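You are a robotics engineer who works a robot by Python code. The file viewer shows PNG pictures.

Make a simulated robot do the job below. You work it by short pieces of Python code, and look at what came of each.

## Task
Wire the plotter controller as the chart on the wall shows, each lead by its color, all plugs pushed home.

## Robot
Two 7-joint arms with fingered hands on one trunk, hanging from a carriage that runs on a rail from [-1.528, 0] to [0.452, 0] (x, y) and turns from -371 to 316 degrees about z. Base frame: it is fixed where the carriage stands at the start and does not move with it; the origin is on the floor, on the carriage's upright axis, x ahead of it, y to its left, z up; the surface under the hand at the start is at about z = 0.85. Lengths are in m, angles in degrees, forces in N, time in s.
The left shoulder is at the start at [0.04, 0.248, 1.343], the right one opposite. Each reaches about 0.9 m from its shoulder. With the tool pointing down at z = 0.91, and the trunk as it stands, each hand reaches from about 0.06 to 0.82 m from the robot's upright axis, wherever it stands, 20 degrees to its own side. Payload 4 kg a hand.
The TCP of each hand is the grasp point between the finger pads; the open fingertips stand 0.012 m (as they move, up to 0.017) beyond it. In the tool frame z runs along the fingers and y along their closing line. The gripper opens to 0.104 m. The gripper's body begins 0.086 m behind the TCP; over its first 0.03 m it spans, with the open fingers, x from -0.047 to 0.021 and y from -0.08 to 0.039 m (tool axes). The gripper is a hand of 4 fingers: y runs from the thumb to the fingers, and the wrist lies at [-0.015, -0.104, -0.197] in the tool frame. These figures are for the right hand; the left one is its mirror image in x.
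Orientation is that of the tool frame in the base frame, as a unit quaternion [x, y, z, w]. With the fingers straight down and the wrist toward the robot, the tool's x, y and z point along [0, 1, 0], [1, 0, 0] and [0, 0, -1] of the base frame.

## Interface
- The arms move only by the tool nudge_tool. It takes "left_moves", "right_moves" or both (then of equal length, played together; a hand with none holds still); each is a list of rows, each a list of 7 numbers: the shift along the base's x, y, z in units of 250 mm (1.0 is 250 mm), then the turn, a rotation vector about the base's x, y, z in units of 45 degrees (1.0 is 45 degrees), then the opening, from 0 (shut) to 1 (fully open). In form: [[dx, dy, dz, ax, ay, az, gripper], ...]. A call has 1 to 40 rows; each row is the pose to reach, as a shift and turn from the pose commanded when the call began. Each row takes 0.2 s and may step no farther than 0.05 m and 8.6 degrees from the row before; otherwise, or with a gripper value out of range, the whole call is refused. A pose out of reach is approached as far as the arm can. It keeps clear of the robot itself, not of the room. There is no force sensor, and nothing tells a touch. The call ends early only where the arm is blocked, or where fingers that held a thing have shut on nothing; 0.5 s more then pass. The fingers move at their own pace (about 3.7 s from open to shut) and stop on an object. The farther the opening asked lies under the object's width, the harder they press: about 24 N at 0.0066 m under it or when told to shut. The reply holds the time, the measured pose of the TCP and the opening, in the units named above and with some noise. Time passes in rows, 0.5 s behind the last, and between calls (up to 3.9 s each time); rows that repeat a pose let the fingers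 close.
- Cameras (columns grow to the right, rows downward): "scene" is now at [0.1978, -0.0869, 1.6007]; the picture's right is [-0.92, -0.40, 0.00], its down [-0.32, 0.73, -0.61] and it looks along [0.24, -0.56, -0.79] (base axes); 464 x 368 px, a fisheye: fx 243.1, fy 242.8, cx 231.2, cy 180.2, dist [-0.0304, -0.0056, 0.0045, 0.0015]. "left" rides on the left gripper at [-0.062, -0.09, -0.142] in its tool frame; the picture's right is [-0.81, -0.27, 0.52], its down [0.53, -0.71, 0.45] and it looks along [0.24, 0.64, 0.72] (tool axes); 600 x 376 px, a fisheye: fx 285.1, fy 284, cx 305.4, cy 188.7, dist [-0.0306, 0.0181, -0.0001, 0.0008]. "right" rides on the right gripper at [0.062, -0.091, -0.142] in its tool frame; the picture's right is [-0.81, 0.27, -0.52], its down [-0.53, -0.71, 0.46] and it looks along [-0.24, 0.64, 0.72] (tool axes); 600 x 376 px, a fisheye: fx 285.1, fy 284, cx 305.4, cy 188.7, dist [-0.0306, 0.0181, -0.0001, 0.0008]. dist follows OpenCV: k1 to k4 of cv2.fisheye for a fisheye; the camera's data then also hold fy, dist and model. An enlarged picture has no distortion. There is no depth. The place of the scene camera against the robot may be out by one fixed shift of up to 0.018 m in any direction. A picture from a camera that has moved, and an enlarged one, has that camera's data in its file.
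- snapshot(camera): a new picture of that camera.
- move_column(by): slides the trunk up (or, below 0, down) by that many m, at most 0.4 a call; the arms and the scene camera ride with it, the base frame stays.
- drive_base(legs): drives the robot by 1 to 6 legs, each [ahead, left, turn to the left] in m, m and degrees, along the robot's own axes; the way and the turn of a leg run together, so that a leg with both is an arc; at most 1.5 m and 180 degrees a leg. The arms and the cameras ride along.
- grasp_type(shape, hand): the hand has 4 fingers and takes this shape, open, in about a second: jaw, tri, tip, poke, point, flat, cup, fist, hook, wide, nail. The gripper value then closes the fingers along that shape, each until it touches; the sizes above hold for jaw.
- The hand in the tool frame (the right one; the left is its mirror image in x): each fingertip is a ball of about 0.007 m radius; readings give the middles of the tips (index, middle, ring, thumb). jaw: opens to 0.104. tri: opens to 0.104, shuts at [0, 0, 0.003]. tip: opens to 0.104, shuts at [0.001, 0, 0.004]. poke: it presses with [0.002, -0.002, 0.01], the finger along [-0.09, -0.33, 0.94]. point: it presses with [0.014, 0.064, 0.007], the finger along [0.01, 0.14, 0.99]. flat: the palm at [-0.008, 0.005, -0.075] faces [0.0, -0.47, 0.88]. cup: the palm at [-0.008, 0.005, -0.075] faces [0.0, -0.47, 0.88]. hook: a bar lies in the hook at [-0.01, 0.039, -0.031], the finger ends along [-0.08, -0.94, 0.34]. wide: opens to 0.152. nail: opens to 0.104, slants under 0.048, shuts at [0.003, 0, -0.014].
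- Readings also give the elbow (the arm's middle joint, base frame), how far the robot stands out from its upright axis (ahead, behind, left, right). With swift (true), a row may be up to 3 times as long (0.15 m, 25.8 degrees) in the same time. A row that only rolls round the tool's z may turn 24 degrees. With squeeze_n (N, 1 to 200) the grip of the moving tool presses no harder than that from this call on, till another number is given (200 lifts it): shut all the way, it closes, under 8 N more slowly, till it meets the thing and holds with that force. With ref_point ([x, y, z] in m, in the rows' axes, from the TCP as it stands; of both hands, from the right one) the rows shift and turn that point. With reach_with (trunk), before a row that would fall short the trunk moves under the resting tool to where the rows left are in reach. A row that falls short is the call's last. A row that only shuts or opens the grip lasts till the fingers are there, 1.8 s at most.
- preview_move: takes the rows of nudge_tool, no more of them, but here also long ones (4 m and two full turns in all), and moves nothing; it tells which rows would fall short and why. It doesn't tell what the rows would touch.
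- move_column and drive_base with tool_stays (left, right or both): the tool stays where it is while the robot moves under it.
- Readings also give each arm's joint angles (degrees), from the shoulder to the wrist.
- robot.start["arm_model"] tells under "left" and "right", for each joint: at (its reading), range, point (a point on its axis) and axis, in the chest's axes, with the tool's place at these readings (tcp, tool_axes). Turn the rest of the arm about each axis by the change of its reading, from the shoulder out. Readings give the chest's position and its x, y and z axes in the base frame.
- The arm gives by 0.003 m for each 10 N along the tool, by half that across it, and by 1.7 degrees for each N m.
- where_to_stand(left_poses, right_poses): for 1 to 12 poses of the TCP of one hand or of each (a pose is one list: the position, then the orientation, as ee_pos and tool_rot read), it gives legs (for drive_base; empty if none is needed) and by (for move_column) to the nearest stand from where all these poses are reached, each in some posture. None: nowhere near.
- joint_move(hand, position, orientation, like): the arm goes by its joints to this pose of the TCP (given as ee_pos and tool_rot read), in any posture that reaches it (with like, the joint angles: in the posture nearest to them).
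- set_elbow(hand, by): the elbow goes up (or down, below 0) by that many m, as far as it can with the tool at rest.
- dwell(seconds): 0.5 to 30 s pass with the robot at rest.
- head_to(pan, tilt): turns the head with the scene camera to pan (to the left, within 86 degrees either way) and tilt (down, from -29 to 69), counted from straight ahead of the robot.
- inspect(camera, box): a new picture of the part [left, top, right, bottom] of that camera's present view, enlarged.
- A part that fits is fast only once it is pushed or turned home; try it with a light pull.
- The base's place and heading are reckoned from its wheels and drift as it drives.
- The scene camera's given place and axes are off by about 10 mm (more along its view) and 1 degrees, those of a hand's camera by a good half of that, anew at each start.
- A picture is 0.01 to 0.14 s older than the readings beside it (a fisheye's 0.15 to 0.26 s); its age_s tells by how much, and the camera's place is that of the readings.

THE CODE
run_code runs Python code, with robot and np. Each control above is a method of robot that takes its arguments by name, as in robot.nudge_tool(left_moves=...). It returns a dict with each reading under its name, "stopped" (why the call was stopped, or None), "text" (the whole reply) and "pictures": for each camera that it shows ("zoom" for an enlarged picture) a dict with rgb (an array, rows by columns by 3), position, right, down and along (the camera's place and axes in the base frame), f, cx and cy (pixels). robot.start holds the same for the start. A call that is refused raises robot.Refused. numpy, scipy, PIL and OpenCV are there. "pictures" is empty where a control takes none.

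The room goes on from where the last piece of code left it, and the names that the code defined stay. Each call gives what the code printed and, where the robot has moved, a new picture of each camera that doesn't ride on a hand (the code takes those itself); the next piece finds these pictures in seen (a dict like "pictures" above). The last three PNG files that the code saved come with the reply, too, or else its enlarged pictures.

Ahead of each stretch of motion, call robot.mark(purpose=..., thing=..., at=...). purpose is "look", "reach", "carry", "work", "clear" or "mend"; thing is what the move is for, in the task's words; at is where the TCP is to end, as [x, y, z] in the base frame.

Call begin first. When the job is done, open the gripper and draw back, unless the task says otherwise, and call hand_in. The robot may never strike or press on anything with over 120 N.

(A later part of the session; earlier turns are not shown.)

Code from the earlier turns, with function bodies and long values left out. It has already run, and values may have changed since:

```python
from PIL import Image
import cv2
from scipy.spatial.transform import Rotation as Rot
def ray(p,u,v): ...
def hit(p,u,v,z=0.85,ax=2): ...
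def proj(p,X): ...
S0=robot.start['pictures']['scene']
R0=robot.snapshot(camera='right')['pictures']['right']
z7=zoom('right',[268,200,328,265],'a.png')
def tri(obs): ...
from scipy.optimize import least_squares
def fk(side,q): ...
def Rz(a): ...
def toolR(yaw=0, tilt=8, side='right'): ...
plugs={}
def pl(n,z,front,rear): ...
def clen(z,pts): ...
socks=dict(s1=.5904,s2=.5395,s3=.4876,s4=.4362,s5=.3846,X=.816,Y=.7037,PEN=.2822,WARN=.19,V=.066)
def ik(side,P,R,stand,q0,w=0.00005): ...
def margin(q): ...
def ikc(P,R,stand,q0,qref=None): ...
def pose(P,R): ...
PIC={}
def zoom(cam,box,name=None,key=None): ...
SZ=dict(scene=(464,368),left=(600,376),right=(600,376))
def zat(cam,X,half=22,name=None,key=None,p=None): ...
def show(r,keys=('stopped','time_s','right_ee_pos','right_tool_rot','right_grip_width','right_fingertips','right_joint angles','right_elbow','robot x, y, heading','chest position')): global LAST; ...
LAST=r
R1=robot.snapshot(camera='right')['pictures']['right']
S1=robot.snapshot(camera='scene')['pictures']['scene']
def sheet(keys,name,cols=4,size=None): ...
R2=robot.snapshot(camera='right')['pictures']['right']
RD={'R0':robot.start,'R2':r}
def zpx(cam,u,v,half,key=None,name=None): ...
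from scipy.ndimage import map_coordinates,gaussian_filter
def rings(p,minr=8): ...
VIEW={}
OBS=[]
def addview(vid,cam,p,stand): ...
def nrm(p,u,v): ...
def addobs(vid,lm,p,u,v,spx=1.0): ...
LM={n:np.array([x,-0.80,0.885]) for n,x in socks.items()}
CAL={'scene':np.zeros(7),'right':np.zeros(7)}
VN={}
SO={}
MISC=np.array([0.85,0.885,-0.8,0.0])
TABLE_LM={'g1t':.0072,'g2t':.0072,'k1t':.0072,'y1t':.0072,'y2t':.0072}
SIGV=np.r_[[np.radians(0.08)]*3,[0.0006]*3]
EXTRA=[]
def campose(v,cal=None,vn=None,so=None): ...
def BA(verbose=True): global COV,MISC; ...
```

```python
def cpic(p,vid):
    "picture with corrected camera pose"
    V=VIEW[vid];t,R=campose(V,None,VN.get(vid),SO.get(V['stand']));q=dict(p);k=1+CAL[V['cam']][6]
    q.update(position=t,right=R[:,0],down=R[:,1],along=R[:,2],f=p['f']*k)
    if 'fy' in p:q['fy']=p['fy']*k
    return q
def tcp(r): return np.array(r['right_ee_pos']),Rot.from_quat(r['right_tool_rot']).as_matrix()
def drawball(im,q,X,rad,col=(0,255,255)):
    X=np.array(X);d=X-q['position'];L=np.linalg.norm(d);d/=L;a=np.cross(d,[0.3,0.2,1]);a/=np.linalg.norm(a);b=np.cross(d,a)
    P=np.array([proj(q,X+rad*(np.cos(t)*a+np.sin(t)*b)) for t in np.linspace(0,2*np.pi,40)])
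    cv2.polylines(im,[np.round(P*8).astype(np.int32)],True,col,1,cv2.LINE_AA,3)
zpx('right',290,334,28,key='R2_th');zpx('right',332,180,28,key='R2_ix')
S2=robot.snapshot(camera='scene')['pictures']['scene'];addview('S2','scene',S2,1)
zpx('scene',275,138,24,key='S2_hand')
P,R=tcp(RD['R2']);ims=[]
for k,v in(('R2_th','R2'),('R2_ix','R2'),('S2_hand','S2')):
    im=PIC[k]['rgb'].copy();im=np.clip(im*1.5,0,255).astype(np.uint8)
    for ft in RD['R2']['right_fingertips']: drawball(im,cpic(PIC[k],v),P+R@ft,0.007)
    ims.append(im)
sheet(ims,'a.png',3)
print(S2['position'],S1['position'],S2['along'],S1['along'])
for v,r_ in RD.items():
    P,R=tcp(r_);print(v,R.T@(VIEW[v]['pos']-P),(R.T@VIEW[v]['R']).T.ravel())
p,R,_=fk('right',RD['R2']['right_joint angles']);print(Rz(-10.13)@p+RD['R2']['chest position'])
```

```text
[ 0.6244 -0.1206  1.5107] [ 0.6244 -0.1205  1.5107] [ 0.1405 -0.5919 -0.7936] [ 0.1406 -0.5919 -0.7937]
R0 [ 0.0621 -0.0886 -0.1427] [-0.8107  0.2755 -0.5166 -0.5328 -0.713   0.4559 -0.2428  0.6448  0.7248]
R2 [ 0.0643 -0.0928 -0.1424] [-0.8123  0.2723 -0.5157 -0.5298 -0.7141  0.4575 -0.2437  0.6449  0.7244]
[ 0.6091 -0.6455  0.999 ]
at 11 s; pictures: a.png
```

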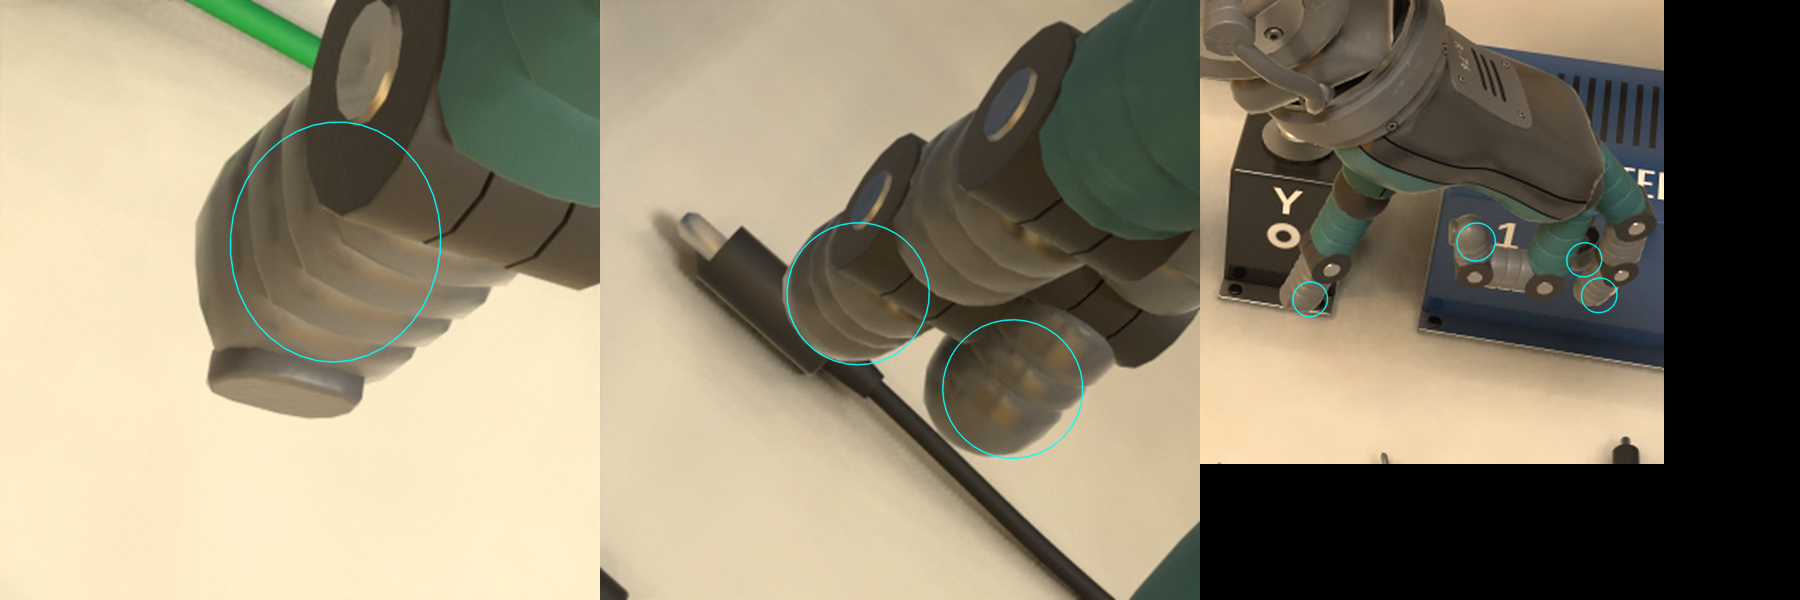

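```python
Rtc=np.array([[-0.8115,0.274,-0.516],[-0.5313,-0.7135,0.4567],[-0.2432,0.6448,0.7246]]).T
U,_,Vt=np.linalg.svd(Rtc);Rtc=U@Vt;Ptc=np.array([0.0623,-0.0907,-0.1424])
def handpose(V):
    if isinstance(V,str): V=VIEW[V]
    R=V['R']@Rtc.T;return V['pos']-R@Ptc,R
for v in('R0','R1','R2'): print(v,handpose(v)[0],Rot.from_matrix(handpose(v)[1]).as_quat())
def tipcon(vid,hv,key,u,v,ft,sig):
    d=np.r_[nrm(PIC[key],u,v),1];d/=np.linalg.norm(d);P,R=handpose(hv);X=P+R@np.array(ft)
    def g(cal,vn,so,lm,m):
        V=VIEW[vid];t,Rc=campose(V,cal[V['cam']]);c=(X-t)@Rc
        return (c-d*(c@d))/sig
    return g
ft=RD['R2']['right_fingertips']
EXTRA[:]=[tipcon('R2','R2','R2_ix',254,293,ft[0],0.001),tipcon('R2','R2','R2_ix',395,387,ft[1],0.001),tipcon('R2','R2','R2_th',315,262,ft[3],0.0015),
          tipcon('S2','R2','S2_hand',393,290,ft[1],0.0012),tipcon('S2','R2','S2_hand',102,293,ft[3],0.0015),tipcon('S2','R2','S2_hand',267,232,ft[2],0.002)]
SIGV=np.r_[[np.radians(0.04)]*3,[0.0003]*3]
BA(2)
P,R=handpose('R2');ims=[]
for k,v in(('R2_th','R2'),('R2_ix','R2'),('S2_hand','S2')):
    im=PIC[k]['rgb'].copy();im=np.clip(im*1.5,0,255).astype(np.uint8)
    for f_ in ft: drawball(im,cpic(PIC[k],v),P+R@f_,0.007)
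    ims.append(im)
sheet(ims,'a.png',3)
for k,pts in dict(R2_g2=[(140,197),(237,249),(430,347),(496,382),(262,201),(211,298),(445,296),(402,392),(195,212),(181,235)],R2_g1=[(124,267),(231,316),(436,409),(510,442),(261,257),(201,374),(455,348),(406,465),(190,277),(176,307)],R2_k1=[(199,212),(244,251),(373,366),(423,406),(270,222),(218,279),(393,331),(342,391),(237,224),(216,246)]).items():
    q=cpic(PIC[k],'R2');Q=[hit(q,u,v,MISC[0]+0.007) for u,v in pts];d=Q[1]-Q[2]
    print(k,Q[1],np.degrees(np.arctan2(d[0],-d[1])),[round(np.linalg.norm(Q[i]-Q[i+1]),4) for i in(0,1,2,4,6,8)])
```

```text
R0 [ 0.4173 -0.5104  1.2133] [ 0.7066  0.7076 -0.0005  0.0001]
R1 [ 0.7653 -0.5753  1.1229] [ 0.7668  0.6418 -0.001  -0.0003]
R2 [ 0.6119 -0.6451  1.0008] [ 0.8183 -0.5725  0.0431  0.0284]
chi2 15.247570457447775 n 229 96
scene [-0.3127 -0.4023  0.228 ] [-0.0021  0.0133  0.004   0.0005] sd [0.2373 0.1894 0.2313] [0.0028 0.0036 0.0033 0.0031]
right [ 0.1414 -0.047  -0.1199] [-0.0068 -0.0031 -0.0032 -0.0021] sd [0.1735 0.2192 0.183 ] [0.001  0.001  0.0013 0.0031]
stands {0: array([ 0.0007,  0.0006, -0.0013])}
table,sockz,y,slope [ 0.8495  0.8901 -0.7749 -0.0011] [0.0015 0.0014 0.001  0.0049]
PEN [ 0.2836 -0.7746  0.8901] [0.002  0.0018 0.0014]
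V [ 0.0737 -0.7744  0.8901] [0.0028 0.0028 0.0014]
WARN [ 0.1937 -0.7745  0.8901] [0.0023 0.0022 0.0014]
X [ 0.8034 -0.7753  0.8901] [0.001  0.0013 0.0014]
Y [ 0.6933 -0.7751  0.8901] [0.0008 0.0009 0.0014]
g1t [ 0.6993 -0.6445  0.8567] [0.0005 0.0006 0.0015]
g2t [ 0.6232 -0.6689  0.8567] [0.0007 0.0006 0.0015]
k1t [ 0.5103 -0.7041  0.8566] [0.0011 0.0009 0.0015]
s1 [ 0.5835 -0.775   0.8901] [0.001  0.0008 0.0014]
s2 [ 0.5334 -0.7749  0.8901] [0.0011 0.0009 0.0014]
s3 [ 0.4835 -0.7749  0.8901] [0.0013 0.001  0.0014]
s4 [ 0.4335 -0.7748  0.8901] [0.0015 0.0012 0.0014]
s5 [ 0.3836 -0.7748  0.89  ] [0.0016 0.0014 0.0014]
y1t [ 0.8575 -0.6564  0.8567] [0.001  0.0012 0.0016]
y2t [ 0.7952 -0.6069  0.8567] [0.0007 0.0009 0.0016]
R0 [0.2 0.2 0.3 0.3 0.2] [ 0.    0.02 -0.02] [-0.2 -0.  -0. ]
R1 [0.3 0.  0.  0.4] [-0.   -0.02  0.01] [0.2 0.  0. ]
R2 [0.1 0.1 0.1 0.1 0.2 0.1 0.2 0.2 0.3 0.6] [-0.    0.01  0.01] [-0. -0.  0.]
S0 [0.1 0.  0.1 0.2 0.3 0.1 0.1 0.1 0.1 0.  0.3 0.2 0.6 0.9] [ 0.   -0.03  0.04] [ 0.2  0.  -0. ]
S1 [0.2 0.3 0.  0.1 0.1 0.2 0.3 0.1 0.1 0.4 0.4 0.4 0.6] [ 0.    0.03 -0.04] [-0.2  0.   0. ]
R2_g2 [ 0.6196 -0.6574  0.8565] 18.391467424592634 [np.float64(0.014), np.float64(0.0281), np.float64(0.0099), np.float64(0.0133), np.float64(0.013), np.float64(0.0033)]
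R2_g1 [ 0.6955 -0.6331  0.8565] 17.988237708640295 [np.float64(0.0142), np.float64(0.0279), np.float64(0.0103), np.float64(0.0125), np.float64(0.0122), np.float64(0.0031)]
R2_k1 [ 0.5099 -0.6977  0.8565] 3.830162942940825 [np.float64(0.0096), np.float64(0.0277), np.float64(0.0103), np.float64(0.0151), np.float64(0.0154), np.float64(0.006)]
at 11 s; pictures: a.png
```

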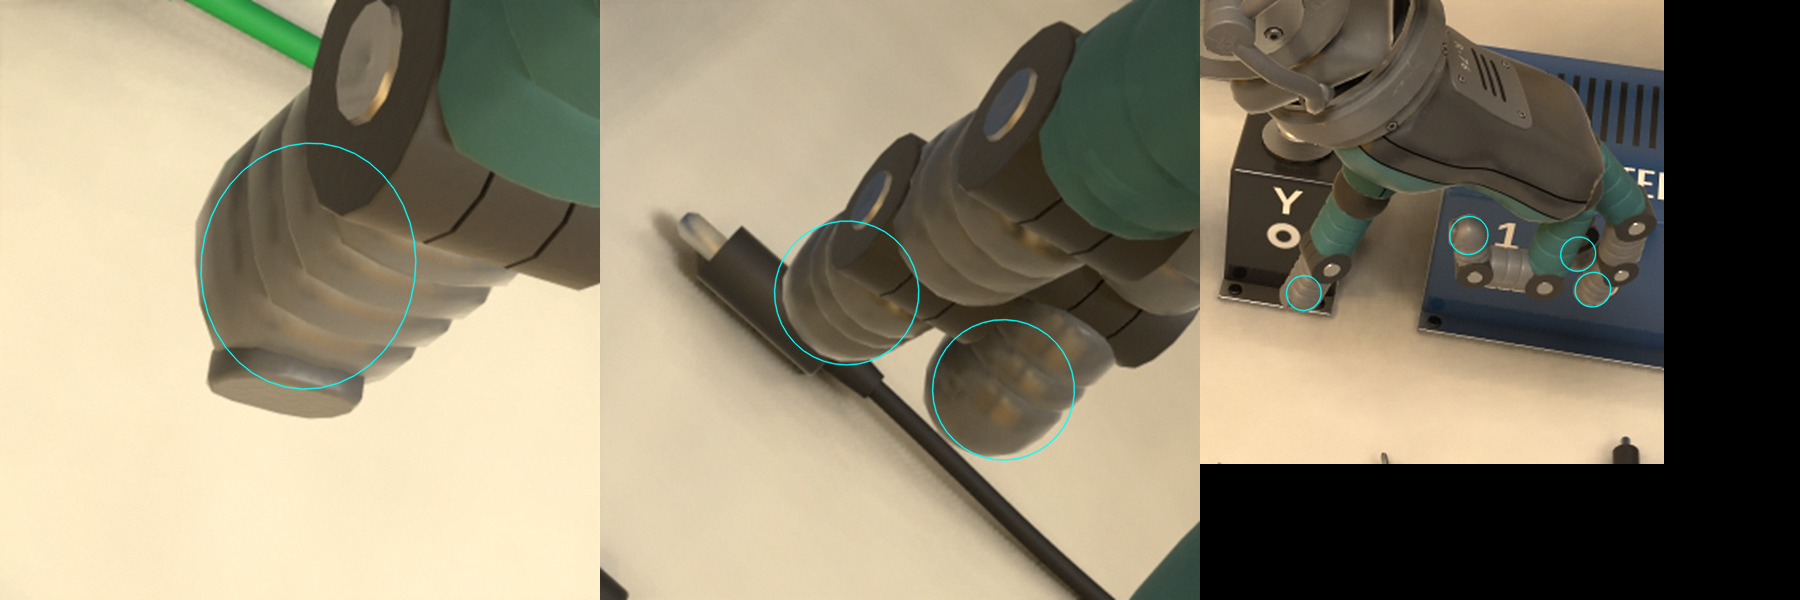

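```python
from scipy.interpolate import CubicSpline,PchipInterpolator
from scipy.spatial.transform import Slerp
STID=1;NV=[2];GRIP=[1.0]
def look(save='a.png'):
    "hand camera picture where the hand stands; registers the view"
    global CUR,CURP
    NV[0]+=1;CUR='R%d'%NV[0];CURP=robot.snapshot(camera='right')['pictures']['right'];PIC[CUR]=CURP
    addview(CUR,'right',CURP,STID);RD[CUR]=LAST
    if save: Image.fromarray(CURP['rgb']).save(save)
    P,R=hand();print(CUR,'hand',P,'yaw/tilt/roll',ang(R));return P,R
def standT():
    so=SO.get(STID,np.zeros(3));Q=Rz(np.degrees(so[2]));c=np.array([0.445,0,0]);return Q,c-Q@c+[so[0],so[1],0]
def hand():
    P,R=handpose(CUR);Q,t=standT();return Q@P+t,Q@R
def ang(R):
    e=Rot.from_matrix(R@toolR(0,0).T).as_euler('ZXY',degrees=True);return np.round([e[0],-e[1],e[2]],2)
def rows_for(way,grip,vmax=0.04,amax=7.0,nmin=3,bez=False):
    "way: list of (P,R) after the present pose; one smooth stroke"
    P0,R0_=hand();Ps=np.array([P0]+[w[0] for w in way]);Rs=Rot.from_matrix([R0_]+[w[1] for w in way])
    seg=np.maximum(np.linalg.norm(np.diff(Ps,axis=0),axis=1),1e-5)**0.6;s=np.r_[0,np.cumsum(seg)];s/=s[-1]
    rv=(Rs*Rs[0].inv()).as_rotvec();u=np.linspace(0,1,600)
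    C=PchipInterpolator(s,Ps)(u);A=PchipInterpolator(s,rv)(u)
    c=np.maximum(np.linalg.norm(np.diff(C,axis=0),axis=1)/vmax,np.degrees(np.linalg.norm(np.diff(A,axis=0),axis=1))/amax)+1e-9
    c=np.r_[0,np.cumsum(c)];n=max(nmin,int(np.ceil(c[-1]+2.2)))
    w=np.minimum(1,np.minimum(np.arange(n)+0.7,n-np.arange(n)-0.5)/2.2);t=np.cumsum(w)/w.sum()*c[-1]
    ui=np.interp(t,c,u);Q,_=standT()
    D=(PchipInterpolator(s,Ps)(ui)-P0)@Q;AA=PchipInterpolator(s,rv)(ui)@Q
    return [list(map(float,np.r_[d/0.25,np.degrees(a)/45,grip(i,n) if callable(grip) else grip])) for i,(d,a) in enumerate(zip(D,AA))]
def go(way,grip=None,vmax=0.04,nmin=3,save='a.png',check=True,**kw):
    grip=GRIP[0] if grip is None else grip
    rows=rows_for(way,grip,vmax,nmin=nmin)
    if check:
        t=robot.preview_move(right_moves=rows)['text']
        if 'short' in t and 'none' not in t.lower() and 'no row' not in t.lower(): print('PREVIEW',t);return None
    r=robot.nudge_tool(right_moves=rows,**kw);GRIP[0]=rows[-1][6]
    show(r,('stopped','time_s','right_grip_width','right_fingertips','right_joint angles'));look(save);return r
CUR='R2';CURP=R2
def pdir(yaw): return np.array([np.sin(np.radians(yaw)),-np.cos(np.radians(yaw)),0])
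TILT=6;GB=0.0195
front=np.array([0.6196,-0.6574,0.8562]);yaw=18.3
G=front-GB*pdir(yaw);G[2]=0.862
rows=rows_for([(G+[0,0,0.022],toolR(yaw,TILT))],0.26,nmin=13)
print(robot.preview_move(right_moves=rows)['text'])
```

```text
every row is in reach
right fingertips at the last pose, as now bent (base frame): [[0.559, -0.666, 0.881], [0.553, -0.649, 0.878], [0.609, -0.607, 0.935], [0.669, -0.62, 0.881]]
at 11 s; pictures: scene
```

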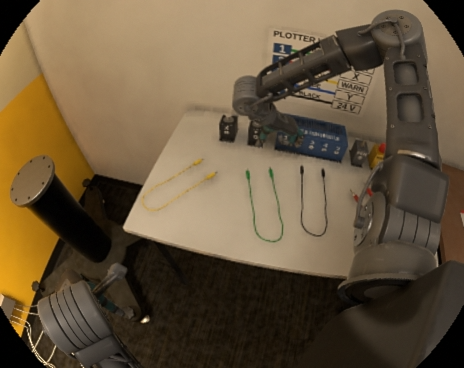

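```python
def go(way,grip=None,vmax=0.04,nmin=3,save='a.png',check=True,**kw):
    grip=GRIP[0] if grip is None else grip
    rows=rows_for(way,grip,vmax,nmin=nmin)
    if check:
        t=robot.preview_move(right_moves=rows)['text']
        if 'every row is in reach' not in t: raise RuntimeError('PREVIEW '+t)
    r=robot.nudge_tool(right_moves=rows,**kw);GRIP[0]=rows[-1][6]
    show(r,('stopped','time_s','right_ee_pos','right_grip_width','right_fingertips','right_joint angles'));look(save);return r
robot.mark(purpose='reach',thing='green lead',at=G.tolist())
go([(G+[0,0,0.018],toolR(yaw,TILT))],0.26,nmin=12)
def cz(X,half=26,key=None,name=None):
    u,v=proj(cpic(CURP,CUR),X);k=CUR+'_'+(key or 'z');zpx('right',u,v,half,k,name);return k
def scene():
    global SC,SCP
    SC='S%d'%NV[0];SCP=robot.snapshot(camera='scene')['pictures']['scene'];addview(SC,'scene',SCP,STID)
def sz(X,half=14,key=None,name=None):
    scene();u,v=proj(cpic(SCP,SC),X);k=SC+'_'+(key or 'z');zpx('scene',u,v,half,k,name);return k
k1=cz(G,48);k2=sz(G+[0,0,0.02]);sheet([k1,k2],'b.png',2)
```

```text
stopped None
time_s 13.9
right_ee_pos [0.6104, -0.639, 0.8785]
right_grip_width 0.0278
right_fingertips [[0.0088, 0.0206, 0.0041], [-0.0095, 0.0204, 0.0043], [-0.0248, -0.0073, -0.0545], [0.0, -0.0209, 0.0028]]
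right_joint angles [-18.3, 103.1, -20.7, 107.9, -100.8, 84.9, -4.3]
R3 hand [ 0.6132 -0.639   0.8795] yaw/tilt/roll [18.48  6.2  -0.06]
at 14 s; pictures: scene, a.png, b.png
```

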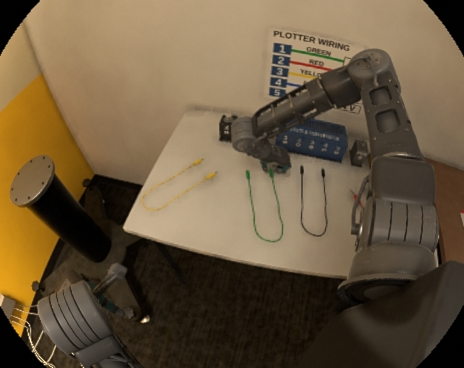

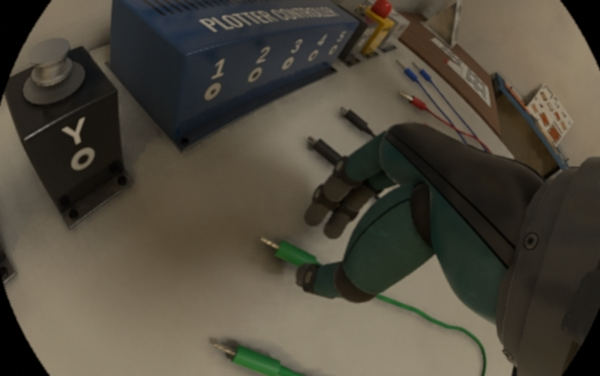

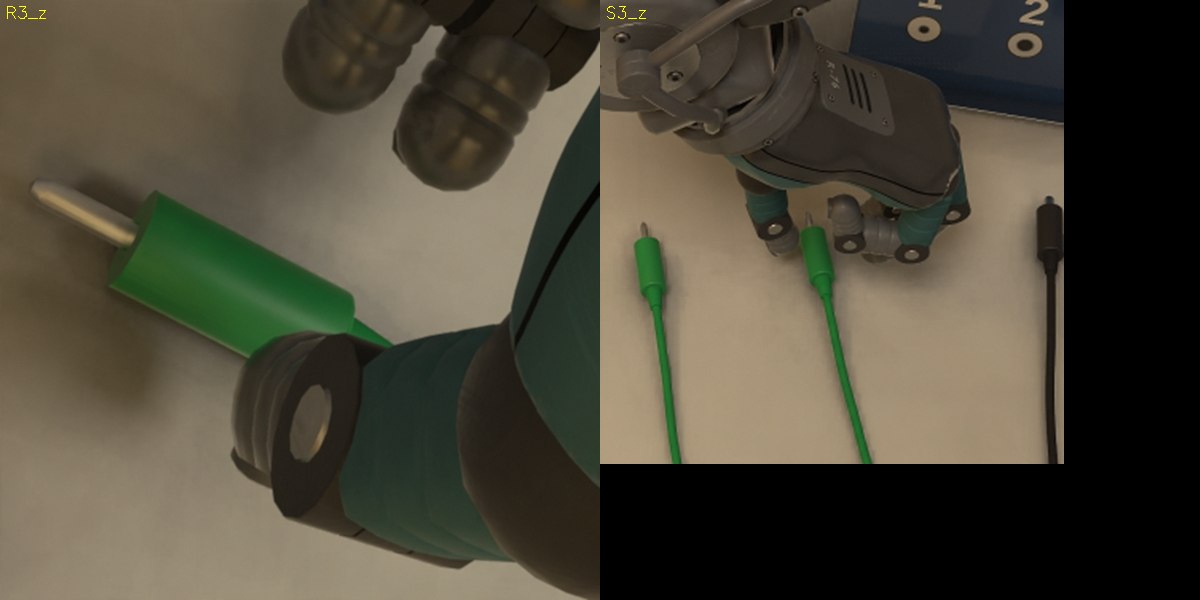

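```python
def ringfit(p,q,X,r0=0.007):
    "subpixel centre of the socket's white ring, fitted in the face plane"
    g=cv2.GaussianBlur(p['rgb'].astype(np.float32).mean(2),(0,0),0.7);X=np.array(X,float)
    rs=np.arange(0.0052,0.0088,0.00004);th=np.linspace(0,2*np.pi,72,endpoint=False)
    for it in range(3):
        W=X+rs[None,:,None]*np.stack([np.cos(th),0*th,np.sin(th)],1)[:,None,:]-q['position']
        zz=W@q['along'];U=q['cx']+q['f']*(W@q['right'])/zz;V=q['cy']+q['f']*(W@q['down'])/zz
        I=map_coordinates(g,[V,U],order=1,mode='nearest');Gd=-np.gradient(gaussian_filter(I,(0,3)),axis=1)
        rr=rs[Gd.argmax(1)];pts=rr[:,None]*np.stack([np.cos(th),np.sin(th)],1)
        s=least_squares(lambda x:(np.hypot(*(pts-x[:2]).T)-x[2])/0.0001,[0,0,r0],loss='cauchy',x_scale=0.001)
        X=X+[s.x[0],0,s.x[1]]
    return X,s.x[2],np.mean(np.abs(s.fun)<2)
def obs_socks(names,cam='right'):
    ks=[]
    for n in names:
        k=cz(LM[n],22,n) if cam=='right' else sz(LM[n],12,n);vid=k.split('_')[0];p=PIC[k];q=cpic(p,vid);ks.append(k)
        X=LM[n];uv=proj(q,X);rs=[r_ for r_ in rings(p) if np.hypot(*(r_[:2]-uv))<60]
        if rs: r_=min(rs,key=lambda r_:np.hypot(*(r_[:2]-uv)));X=hit(q,r_[0],r_[1],X[1],1)
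        X,rad,ok=ringfit(p,q,X);u2=proj(q,X)
        print(k,'off mm',((X-LM[n])*1000).round(2),'px',(u2-uv).round(1),'r',round(rad*1000,2),'inl',round(ok,2))
        if ok>0.55: addobs(vid,n,p,*u2,0.7)
    return ks
ks=obs_socks(['s1','s2','s3','s4','s5','Y'])
addobs('R3','g2t','R3_z',53,197,4)
BA(2)
q=cpic(PIC['R3_z'],'R3');print(hit(q,133,238,0.8562),hit(q,32,186,0.8562))
k=cz(G+[0,0,0.018],48);im=PIC[k]['rgb'].copy();P,R=hand()
for f_ in LAST['right_fingertips']: drawball(im,cpic(PIC[k],CUR),P+R@f_,0.007)
zoom('scene',[262,20,385,120],key='chart')
sheet([im,ks[0],'chart'],'a.png',3)
```

```text
R3_s1 off mm [ 0.02  0.   -3.09] px [-5.8 27.5] r 8.06 inl 1.0
R3_s2 off mm [ 0.11  0.   -2.98] px [-8.8 24.2] r 8.15 inl 1.0
R3_s3 off mm [ 0.16  0.   -2.83] px [-9.8 21. ] r 8.1 inl 1.0
R3_s4 off mm [ 0.32  0.   -2.67] px [-10.2  18.3] r 8.1 inl 1.0
R3_s5 off mm [ 0.61  0.   -2.47] px [-10.3  15.9] r 8.09 inl 0.99
R3_Y off mm [ 0.23  0.   -3.4 ] px [11.8 30. ] r 8.33 inl 1.0
chi2 37.248721520089106 n 256 102
scene [-0.4302 -0.3792  0.3659] [-0.0032  0.0127 -0.0009 -0.001 ] sd [0.2297 0.1826 0.2236] [0.0027 0.0035 0.0029 0.003 ]
right [ 0.0121  0.0468 -0.0401] [-0.0074 -0.0043 -0.0044  0.0003] sd [0.1535 0.1942 0.1814] [0.0009 0.0008 0.0011 0.0026]
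stands {0: array([-0.0027,  0.0016, -0.0013])}
table,sockz,y,slope [ 0.8463  0.887  -0.7763 -0.0038] [0.0012 0.0011 0.0009 0.0047]
PEN [ 0.2792 -0.7756  0.887 ] [0.0016 0.0018 0.0011]
V [ 0.0673 -0.7747  0.887 ] [0.0021 0.0027 0.0011]
WARN [ 0.1884 -0.7752  0.887 ] [0.0018 0.0022 0.0011]
X [ 0.8045 -0.7777  0.8869] [0.0009 0.0011 0.0011]
Y [ 0.6932 -0.7772  0.8869] [0.0008 0.0007 0.0011]
g1t [ 0.6995 -0.6452  0.8534] [0.0005 0.0005 0.0012]
g2t [ 0.6224 -0.6692  0.8535] [0.0006 0.0005 0.0012]
k1t [ 0.5083 -0.7048  0.8534] [0.0009 0.0009 0.0012]
s1 [ 0.582  -0.7767  0.887 ] [0.0009 0.0007 0.0011]
s2 [ 0.5315 -0.7765  0.887 ] [0.001  0.0008 0.0011]
s3 [ 0.481  -0.7763  0.887 ] [0.0011 0.0009 0.0011]
s4 [ 0.4306 -0.7761  0.887 ] [0.0012 0.0011 0.0011]
s5 [ 0.3802 -0.776   0.887 ] [0.0013 0.0013 0.0011]
y1t [ 0.8592 -0.6576  0.8535] [0.0008 0.0012 0.0013]
y2t [ 0.7964 -0.6075  0.8534] [0.0006 0.0008 0.0013]
R0 [0.3 0.4 0.5 1.  0.9] [-0.    0.01 -0.01] [-0.1  0.   0.1]
R1 [0.4 0.1 0.  0.4] [-0.   -0.02  0.02] [0.2 0.  0. ]
R2 [0.2 0.6 0.4 0.3 0.4 0.7 0.6 0.4 0.8 0.6] [ 0.02 -0.02  0.04] [ 0.1  0.  -0.5]
R3 [0.1 0.3 0.2 0.2 0.4 0.4 1.7] [-0.02  0.01 -0.04] [-0.1 -0.1  0.5]
S0 [0.1 0.2 0.  0.2 0.4 0.3 0.1 0.1 0.  0.  0.4 0.5 0.6 1. ] [-0.   -0.03  0.03] [0.1 0.  0. ]
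S1 [0.4 0.4 0.1 0.1 0.3 0.2 0.3 0.1 0.  0.5 0.5 0.4 0.6] [ 0.02  0.03 -0.04] [-0.2  0.1 -0.1]
[ 0.6206 -0.658   0.8562] [ 0.6248 -0.6709  0.8562]
at 14 s; pictures: a.png
```

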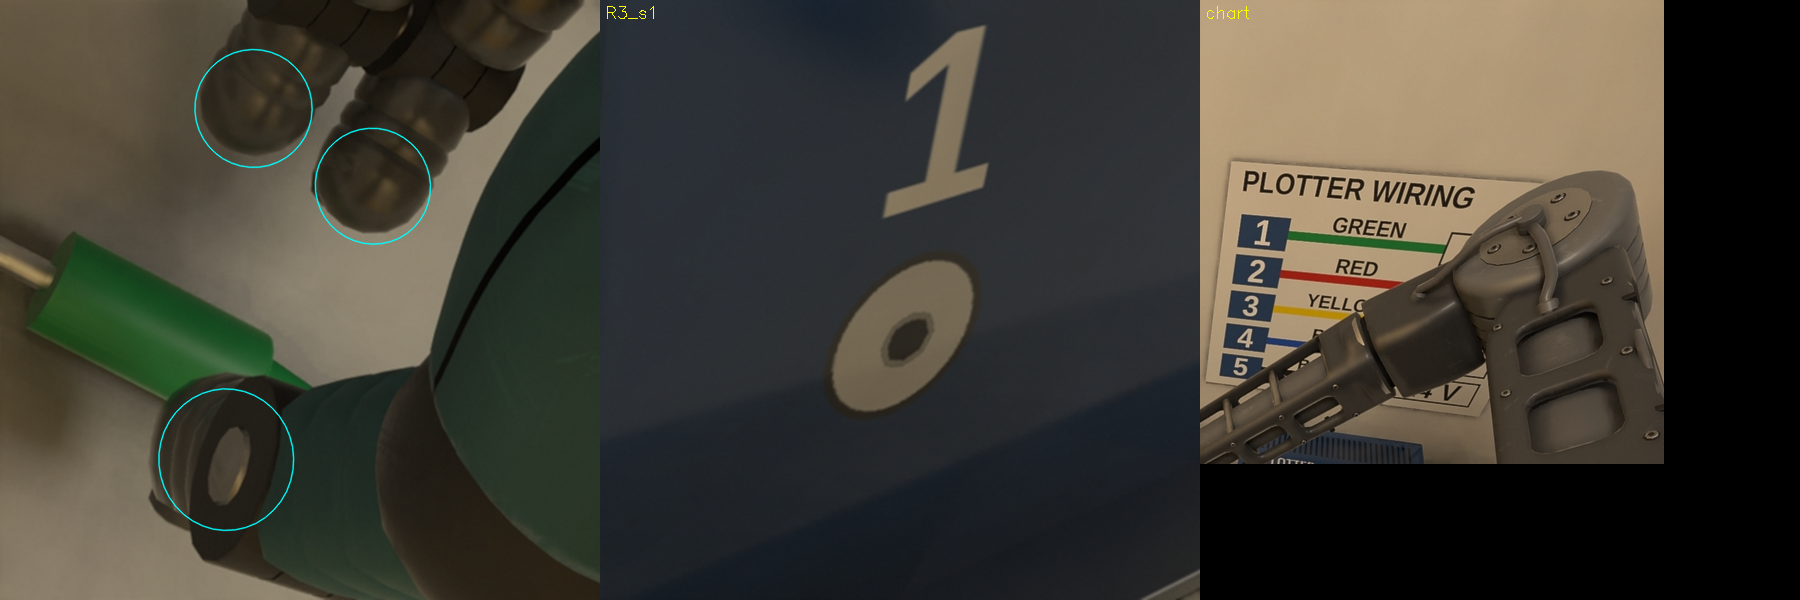

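```python
p=robot.snapshot(camera='right')['pictures']['right']
print(p['position'],CURP['position'],PIC['R3_s1']['position'],p['along'],CURP['along'],p['age_s'],CURP['age_s'])
a=cv2.cvtColor(p['rgb'],cv2.COLOR_RGB2GRAY).astype(np.float32);b=cv2.cvtColor(CURP['rgb'],cv2.COLOR_RGB2GRAY).astype(np.float32)
for sl in (np.s_[20:148,180:308],np.s_[90:218,20:148]):
    print(cv2.phaseCorrelate(a[sl].copy(),b[sl].copy(),cv2.createHanningWindow((128,128),cv2.CV_32F)))
print(LAST['text'])
for v in('R2','R3'):
    r_=RD[v];p_,R,_=fk('right',r_['right_joint angles']);print(v,Rz(-10.13)@p_+[0.4445,0,r_['chest position'][2]],r_['right_ee_pos'],handpose(v)[0],r_['trunk travel left (down, up)'])
scene();print(SCP['position'])
ks=obs_socks(['s1','s2','X'],'scene')
sheet(ks,'a.png',3)
```

```text
[ 0.7138 -0.6545  1.0279] [ 0.7138 -0.6545  1.0279] [ 0.7138 -0.6545  1.0279] [-0.6627 -0.0491 -0.7473] [-0.6627 -0.0491 -0.7473] 0.166 0.166
((0.02627037561381229, -0.04644602932609132), 0.9610226680524647)
((-0.0047973092100761505, 0.04655439266345951), 0.9143021916970611)
time_s: 13.9
left_ee_pos: [0.8939, -0.0958, 1.0504]
left_tool_rot: [0.767, 0.642, 0.001, 0.001]
left_grip_width: 0.1034
left_shape: jaw
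left_fingertips: [[-0.0065, 0.0579, 0.003], [0.0115, 0.0585, 0.0041], [0.0284, 0.0604, 0.0006], [-0.0002, -0.0584, 0.0018]]
left_joint angles: [26.4, -10.0, -38.2, 118.0, -15.9, -114.9, 30.1]
left_elbow: [0.6755, 0.1373, 0.9792]
right_ee_pos: [0.6104, -0.639, 0.8785]
right_tool_rot: [0.81, -0.584, 0.044, 0.031]
right_grip_width: 0.0278
right_shape: tri
right_fingertips: [[0.0088, 0.0206, 0.0041], [-0.0095, 0.0204, 0.0043], [-0.0248, -0.0073, -0.0545], [0.0, -0.0209, 0.0028]]
right_joint angles: [-18.3, 103.1, -20.7, 107.9, -100.8, 84.9, -4.3]
right_elbow: [0.4327, -0.5718, 1.3046]
right joints allow a turn about the tool's z of: [360.0, -80.0]
trunk travel left (down, up): [-0.375, 0.388]
robot x, y, heading: [0.4445, 0.0008, -10.1]
stands out: [0.535, 0.094, 0.314, 0.637]
chest position: [0.4451, -0.0007, 1.2528]
chest axes: [[0.9844, -0.176, 0.0], [0.176, 0.9844, 0.0001], [0.0, -0.0001, 1.0]]
head pan, tilt: [-66.5, 52.5]
R2 [ 0.6085 -0.6447  0.999 ] [0.6092, -0.644, 1.0006] [ 0.6119 -0.6451  1.0008] [-0.375, 0.388]
R3 [ 0.61   -0.6389  0.8787] [0.6104, -0.639, 0.8785] [ 0.6132 -0.639   0.8795] [-0.375, 0.388]
[ 0.6244 -0.1205  1.5107]
S3_s1 off mm [1.14 0.   0.57] px [-2.1 -1.2] r 8.12 inl 0.97
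S3_s2 off mm [1.26 0.   0.54] px [-2.3 -1.2] r 8.23 inl 0.99
S3_X off mm [0.86 0.   0.55] px [-1.6 -1. ] r 8.42 inl 0.99
at 14 s; pictures: a.png
```

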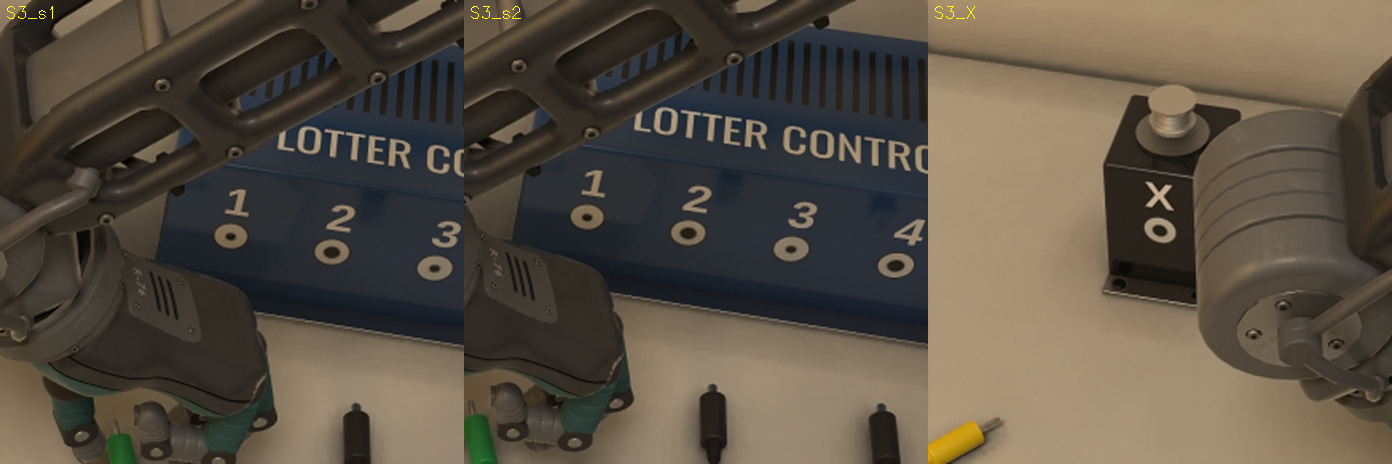

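```python
import inspect as _i
VS={'R0':6,'R1':6,'S0':2}
def BA(verbose=1,only=None):
    global MISC
    OB=[o for o in OBS if only is None or o[0] in only]
    lms=sorted({o[1] for o in OB});vs=sorted({o[0] for o in OB});st=sorted({VIEW[v]['stand'] for v in vs}-{1});cams=list(CAL)
    x0=np.concatenate([CAL[c] for c in cams]+[VN.get(v,np.zeros(6)) for v in vs]+[SO.get(s,np.zeros(3)) for s in st]+[LM[l] for l in lms]+[MISC])
    byv={v:[o for o in OB if o[0]==v] for v in vs}
    D={v:(np.array([o[2] for o in byv[v]]),np.array([o[3] for o in byv[v]])[:,None]) for v in vs}
    def un(x):
        i=0;out=[]
        for keys,n in((cams,7),(vs,6),(st,3),(lms,3)):
            out.append({k:x[i+j*n:i+j*n+n] for j,k in enumerate(keys)});i+=n*len(keys)
        return out+[x[i:]]
    def f(x,det=False):
        cal,vn,so,lm,m=un(x);res=[];dd={}
        for v in vs:
            V=VIEW[v];c=cal[V['cam']];t,R=campose(V,c,vn[v],so.get(V['stand']))
            P=(np.array([lm[o[1]] for o in byv[v]])-t)@R;P[:,:2]*=1+c[6];P/=np.linalg.norm(P,axis=1)[:,None]
            e=(P-D[v][0])/D[v][1];res.append(e.ravel());dd[v]=np.linalg.norm(e,axis=1)
            res.append(vn[v]/SIGV/VS.get(v,0.3 if v[0]=='S' else 1))
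        if det: return dd
        res.append(cal['scene']/np.r_[[0.015]*3,0.013,0.013,0.018,0.004]);res.append(cal['right']/np.r_[[0.009]*3,0.005,0.005,0.008,0.004])
        for s in st: res.append(so[s]/[0.008,0.004,0.008])
        res.append([(m[0]-0.85)/0.005])
        for l in lms:
            if l in socks: res.append([(lm[l][2]-m[1])/0.0003,(lm[l][1]-m[2]-m[3]*(lm[l][0]-0.48))/(0.0001 if l[0]=='s' else 0.001)])
            if l in TABLE_LM: res.append([(lm[l][2]-m[0]-TABLE_LM[l])/0.0005])
        for g in EXTRA: res.append(g(cal,vn,so,lm,m))
        return np.concatenate(res)
    s=least_squares(f,x0,x_scale=0.001,method='lm')
    cal,vn,so,lm,MISC=un(s.x);CAL.update(cal);VN.update(vn);SO.update(so);LM.update(lm)
    sd=un(np.sqrt(np.diag(np.linalg.inv(s.jac.T@s.jac))))
    if verbose:
        print('chi2',round(2*s.cost,1),'n',len(s.fun),len(x0))
        for c in cams: print(c,np.degrees(cal[c][:3]),cal[c][3:])
        print('stands',so);print('table,sockz,y,slope',MISC,sd[4])
        if verbose>1:
            for l in lms: print(l,lm[l],sd[3][l])
            for v,e in f(s.x,True).items(): print(v,e.round(1),np.degrees(vn[v][:3]).round(2),(vn[v][3:]*1000).round(1))
for k in TABLE_LM: TABLE_LM[k]=0.0062
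ft=LAST['right_fingertips']
EXTRA+=[tipcon('R3','R3','R3_z',256,99,ft[0],0.0007),tipcon('R3','R3','R3_z',371,178,ft[1],0.0007)]
BA(2)
```

```text
chi2 28.9 n 277 108
scene [-0.4161 -0.387   0.3427] [-0.0038  0.0133 -0.0038 -0.0017]
right [ 0.043  -0.0031 -0.0456] [-0.0073 -0.0039 -0.0064  0.0002]
stands {0: array([-0.0026,  0.0015, -0.0007])}
table,sockz,y,slope [ 0.8479  0.8877 -0.7766 -0.0031] [0.0011 0.001  0.0009 0.0053]
PEN [ 0.2794 -0.7759  0.8877] [0.0017 0.0018 0.0011]
V [ 0.0668 -0.7753  0.8877] [0.0023 0.0029 0.0011]
WARN [ 0.1883 -0.7756  0.8877] [0.0019 0.0023 0.0011]
X [ 0.8064 -0.7778  0.8877] [0.0012 0.0013 0.0011]
Y [ 0.6948 -0.7773  0.8876] [0.001  0.0008 0.001 ]
g1t [ 0.701  -0.6448  0.8541] [0.0007 0.0007 0.0011]
g2t [ 0.6237 -0.6689  0.8542] [0.0007 0.0006 0.0011]
k1t [ 0.5092 -0.7048  0.854 ] [0.001  0.0009 0.0011]
s1 [ 0.5832 -0.7769  0.8877] [0.001  0.0007 0.001 ]
s2 [ 0.5325 -0.7768  0.8877] [0.0011 0.0007 0.001 ]
s3 [ 0.4818 -0.7766  0.8878] [0.0012 0.0009 0.001 ]
s4 [ 0.4312 -0.7764  0.8877] [0.0013 0.0011 0.001 ]
s5 [ 0.3806 -0.7763  0.8877] [0.0014 0.0013 0.001 ]
y1t [ 0.8615 -0.657   0.8541] [0.0013 0.0016 0.0012]
y2t [ 0.7982 -0.6068  0.8541] [0.001  0.0012 0.0012]
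R0 [0.1 0.2 0.4 0.5 0.7] [ 0.   -0.11  0.  ] [-0.4  0.5  1.4]
R1 [0.1 0.1 0.  0.3] [-0.03 -0.19  0.13] [1.5 0.5 1. ]
R2 [0.1 0.6 0.4 0.2 0.4 0.4 0.6 0.2 0.9 0.7] [ 0.02 -0.01  0.04] [ 0.1  0.  -0.4]
R3 [0.1 0.3 0.2 0.2 0.4 0.3 1.7] [-0.02  0.01 -0.04] [-0.1 -0.1  0.3]
S0 [0.1 0.2 0.1 0.1 0.1 0.4 0.1 0.1 0.  0.  0.2 0.5 0.6 0.8] [-0.03 -0.02  0.  ] [ 0.  -0.   0.1]
S1 [0.3 0.3 0.  0.1 0.2 0.1 0.2 0.1 0.1 0.4 0.5 0.4 0.5] [ 0. -0.  0.] [ 0.  0. -0.]
S3 [0.1 0.3 0.2] [-0.  0. -0.] [-0.  0.  0.]
at 14 s; pictures: none, as the robot has not moved
```

```python
ZT=MISC[0]
front=LM['g2t']-pdir(yaw)*0.0122
G=front-GB*pdir(yaw);G[2]=ZT+0.0122;print(G)
go([(G,toolR(yaw,TILT))],vmax=0.012,save=None)
k0=cz(G+0.008*pdir(yaw),48)
def grip(g,n=1,**kw):
    r=robot.nudge_tool(right_moves=[[0,0,0,0,0,0,g]]*n,**kw);GRIP[0]=g
    show(r,('stopped','time_s','right_ee_pos','right_grip_width','right_fingertips'));look(None)
grip(0.0)
k1=cz(G+0.008*pdir(yaw),48);k2=sz(G+[0,0,0.02]);sheet([k0,k1,k2],'b.png',3)
```

```text
[ 0.6137 -0.6389  0.8601]
stopped None
time_s 15.2
right_ee_pos [0.6111, -0.6389, 0.8626]
right_grip_width 0.028
right_fingertips [[0.0088, 0.0206, 0.0041], [-0.0095, 0.0189, 0.0023], [-0.0248, -0.0073, -0.0545], [0.0, -0.0209, 0.0028]]
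right_joint angles [-21.9, 97.5, -15.5, 105.7, -104.8, 88.3, -4.9]
R4 hand [ 0.6124 -0.639   0.8625] yaw/tilt/roll [18.28  5.81  0.45]
stopped None
time_s 17.2
right_ee_pos [0.6129, -0.6401, 0.8626]
right_grip_width 0.0064
right_fingertips [[0.008, 0.0079, 0.0041], [-0.0086, 0.0096, 0.0033], [-0.0249, -0.007, -0.0603], [-0.0007, -0.0111, 0.0017]]
R5 hand [ 0.6144 -0.64    0.8634] yaw/tilt/roll [18.34  6.11  0.14]
at 17 s; pictures: scene, b.png
```

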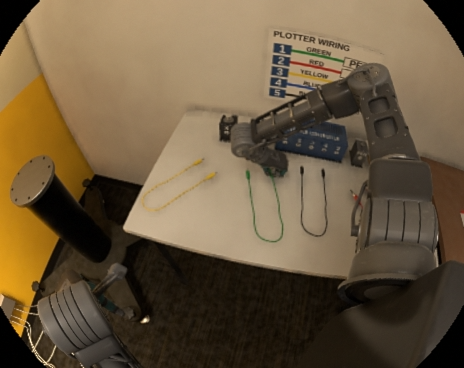

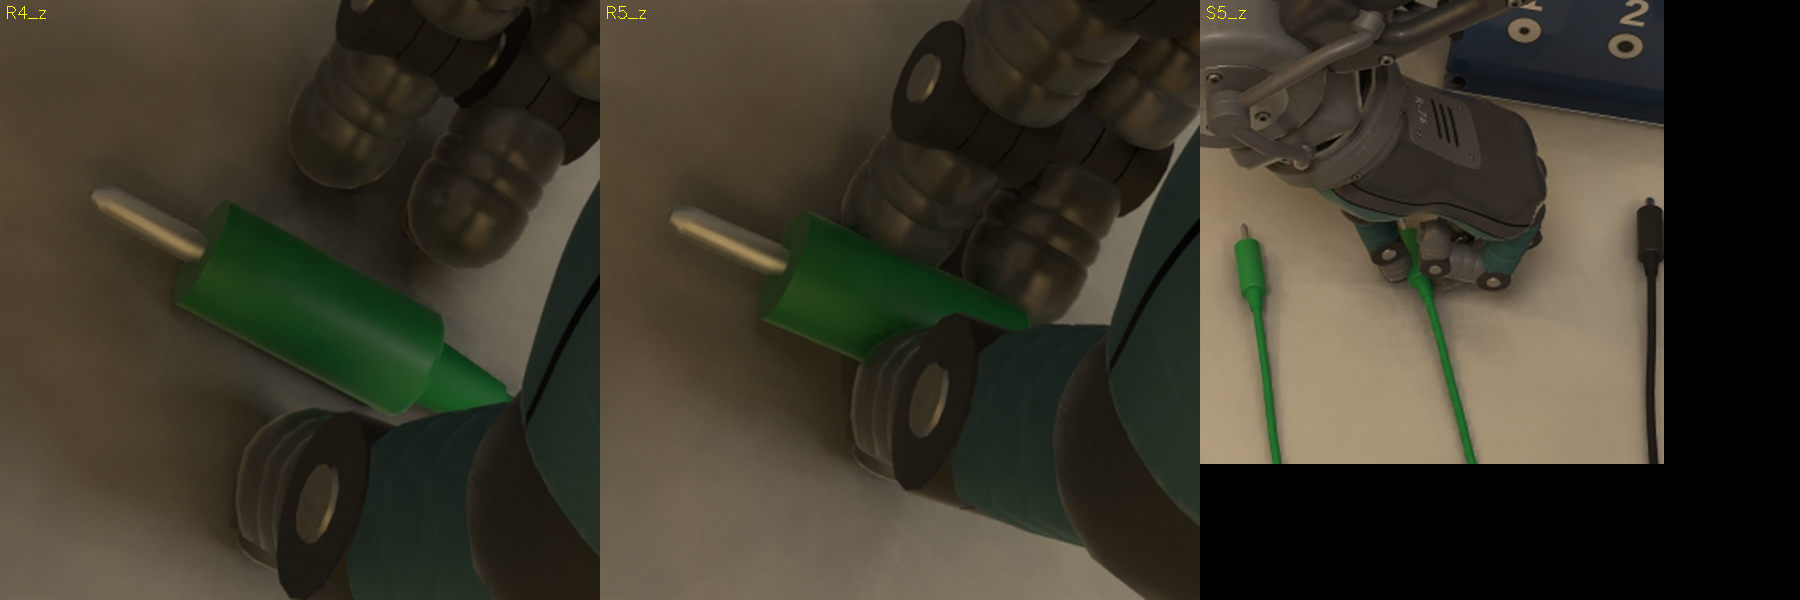

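```python
FRM=[None]
_hand=hand
def rows_for(way,grip,vmax=0.04,amax=7.0,nmin=3):
    P0,R0_=FRM[0] if FRM[0] is not None else hand()
    Ps=np.array([P0]+[w[0] for w in way]);Rs=Rot.from_matrix([R0_]+[w[1] for w in way])
    seg=np.maximum(np.linalg.norm(np.diff(Ps,axis=0),axis=1),1e-5)**0.6;s=np.r_[0,np.cumsum(seg)];s/=s[-1]
    rv=(Rs*Rs[0].inv()).as_rotvec();u=np.linspace(0,1,600)
    C=PchipInterpolator(s,Ps)(u);A=PchipInterpolator(s,rv)(u)
    c=np.maximum(np.linalg.norm(np.diff(C,axis=0),axis=1)/vmax,np.degrees(np.linalg.norm(np.diff(A,axis=0),axis=1))/amax)+1e-9
    c=np.r_[0,np.cumsum(c)];n=max(nmin,int(np.ceil(c[-1]+2.2)))
    w=np.minimum(1,np.minimum(np.arange(n)+0.7,n-np.arange(n)-0.5)/2.2);t=np.cumsum(w)/w.sum()*c[-1]
    ui=np.interp(t,c,u);Q,_=standT()
    D=(PchipInterpolator(s,Ps)(ui)-P0)@Q;AA=PchipInterpolator(s,rv)(ui)@Q
    return [list(map(float,np.r_[d/0.25,np.degrees(a)/45,grip(i,n) if callable(grip) else grip])) for i,(d,a) in enumerate(zip(D,AA))]
def go(way,grip=None,vmax=0.04,nmin=3,save='a.png',check=True,cmd=False,**kw):
    global CMD
    grip=GRIP[0] if grip is None else grip
    FRM[0]=CMD if cmd else None
    rows=rows_for(way,grip,vmax,nmin=nmin);FRM[0]=None
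    if check:
        t=robot.preview_move(right_moves=rows)['text']
        if 'every row is in reach' not in t: raise RuntimeError('PREVIEW '+t)
    r=robot.nudge_tool(right_moves=rows,**kw);GRIP[0]=rows[-1][6];CMD=(np.array(way[-1][0]),way[-1][1])
    show(r,('stopped','time_s','right_ee_pos','right_grip_width','right_fingertips','right_joint angles'));look(save);return r
CMD=(G.copy(),toolR(yaw,TILT))
St=np.array([LM['s1'][0],-0.69,0.8955])
robot.mark(purpose='carry',thing='green lead',at=[0.583,-0.757,0.895])
go([(G+[0,-0.002,0.02],toolR(yaw-3,TILT)),(St,toolR(0,TILT))],vmax=0.018,cmd=True)
P,R=hand()
k1=cz(P+R@[0.015,0,0.007],45);k2=sz(P+[0,-0.02,0]);sheet([k1,k2],'b.png',3)
```

```text
stopped None
time_s 19.0
right_ee_pos [0.5822, -0.6896, 0.8956]
right_grip_width 0.0061
right_fingertips [[0.008, 0.0079, 0.0041], [-0.0093, 0.0102, 0.0029], [-0.0256, -0.005, -0.0654], [-0.0007, -0.0111, 0.0017]]
right_joint angles [-13.7, 104.9, -26.8, 95.6, -87.4, 85.1, -4.8]
R6 hand [ 0.5821 -0.6905  0.8965] yaw/tilt/roll [-0.13  5.77 -0.05]
at 19 s; pictures: scene, a.png, b.png
```

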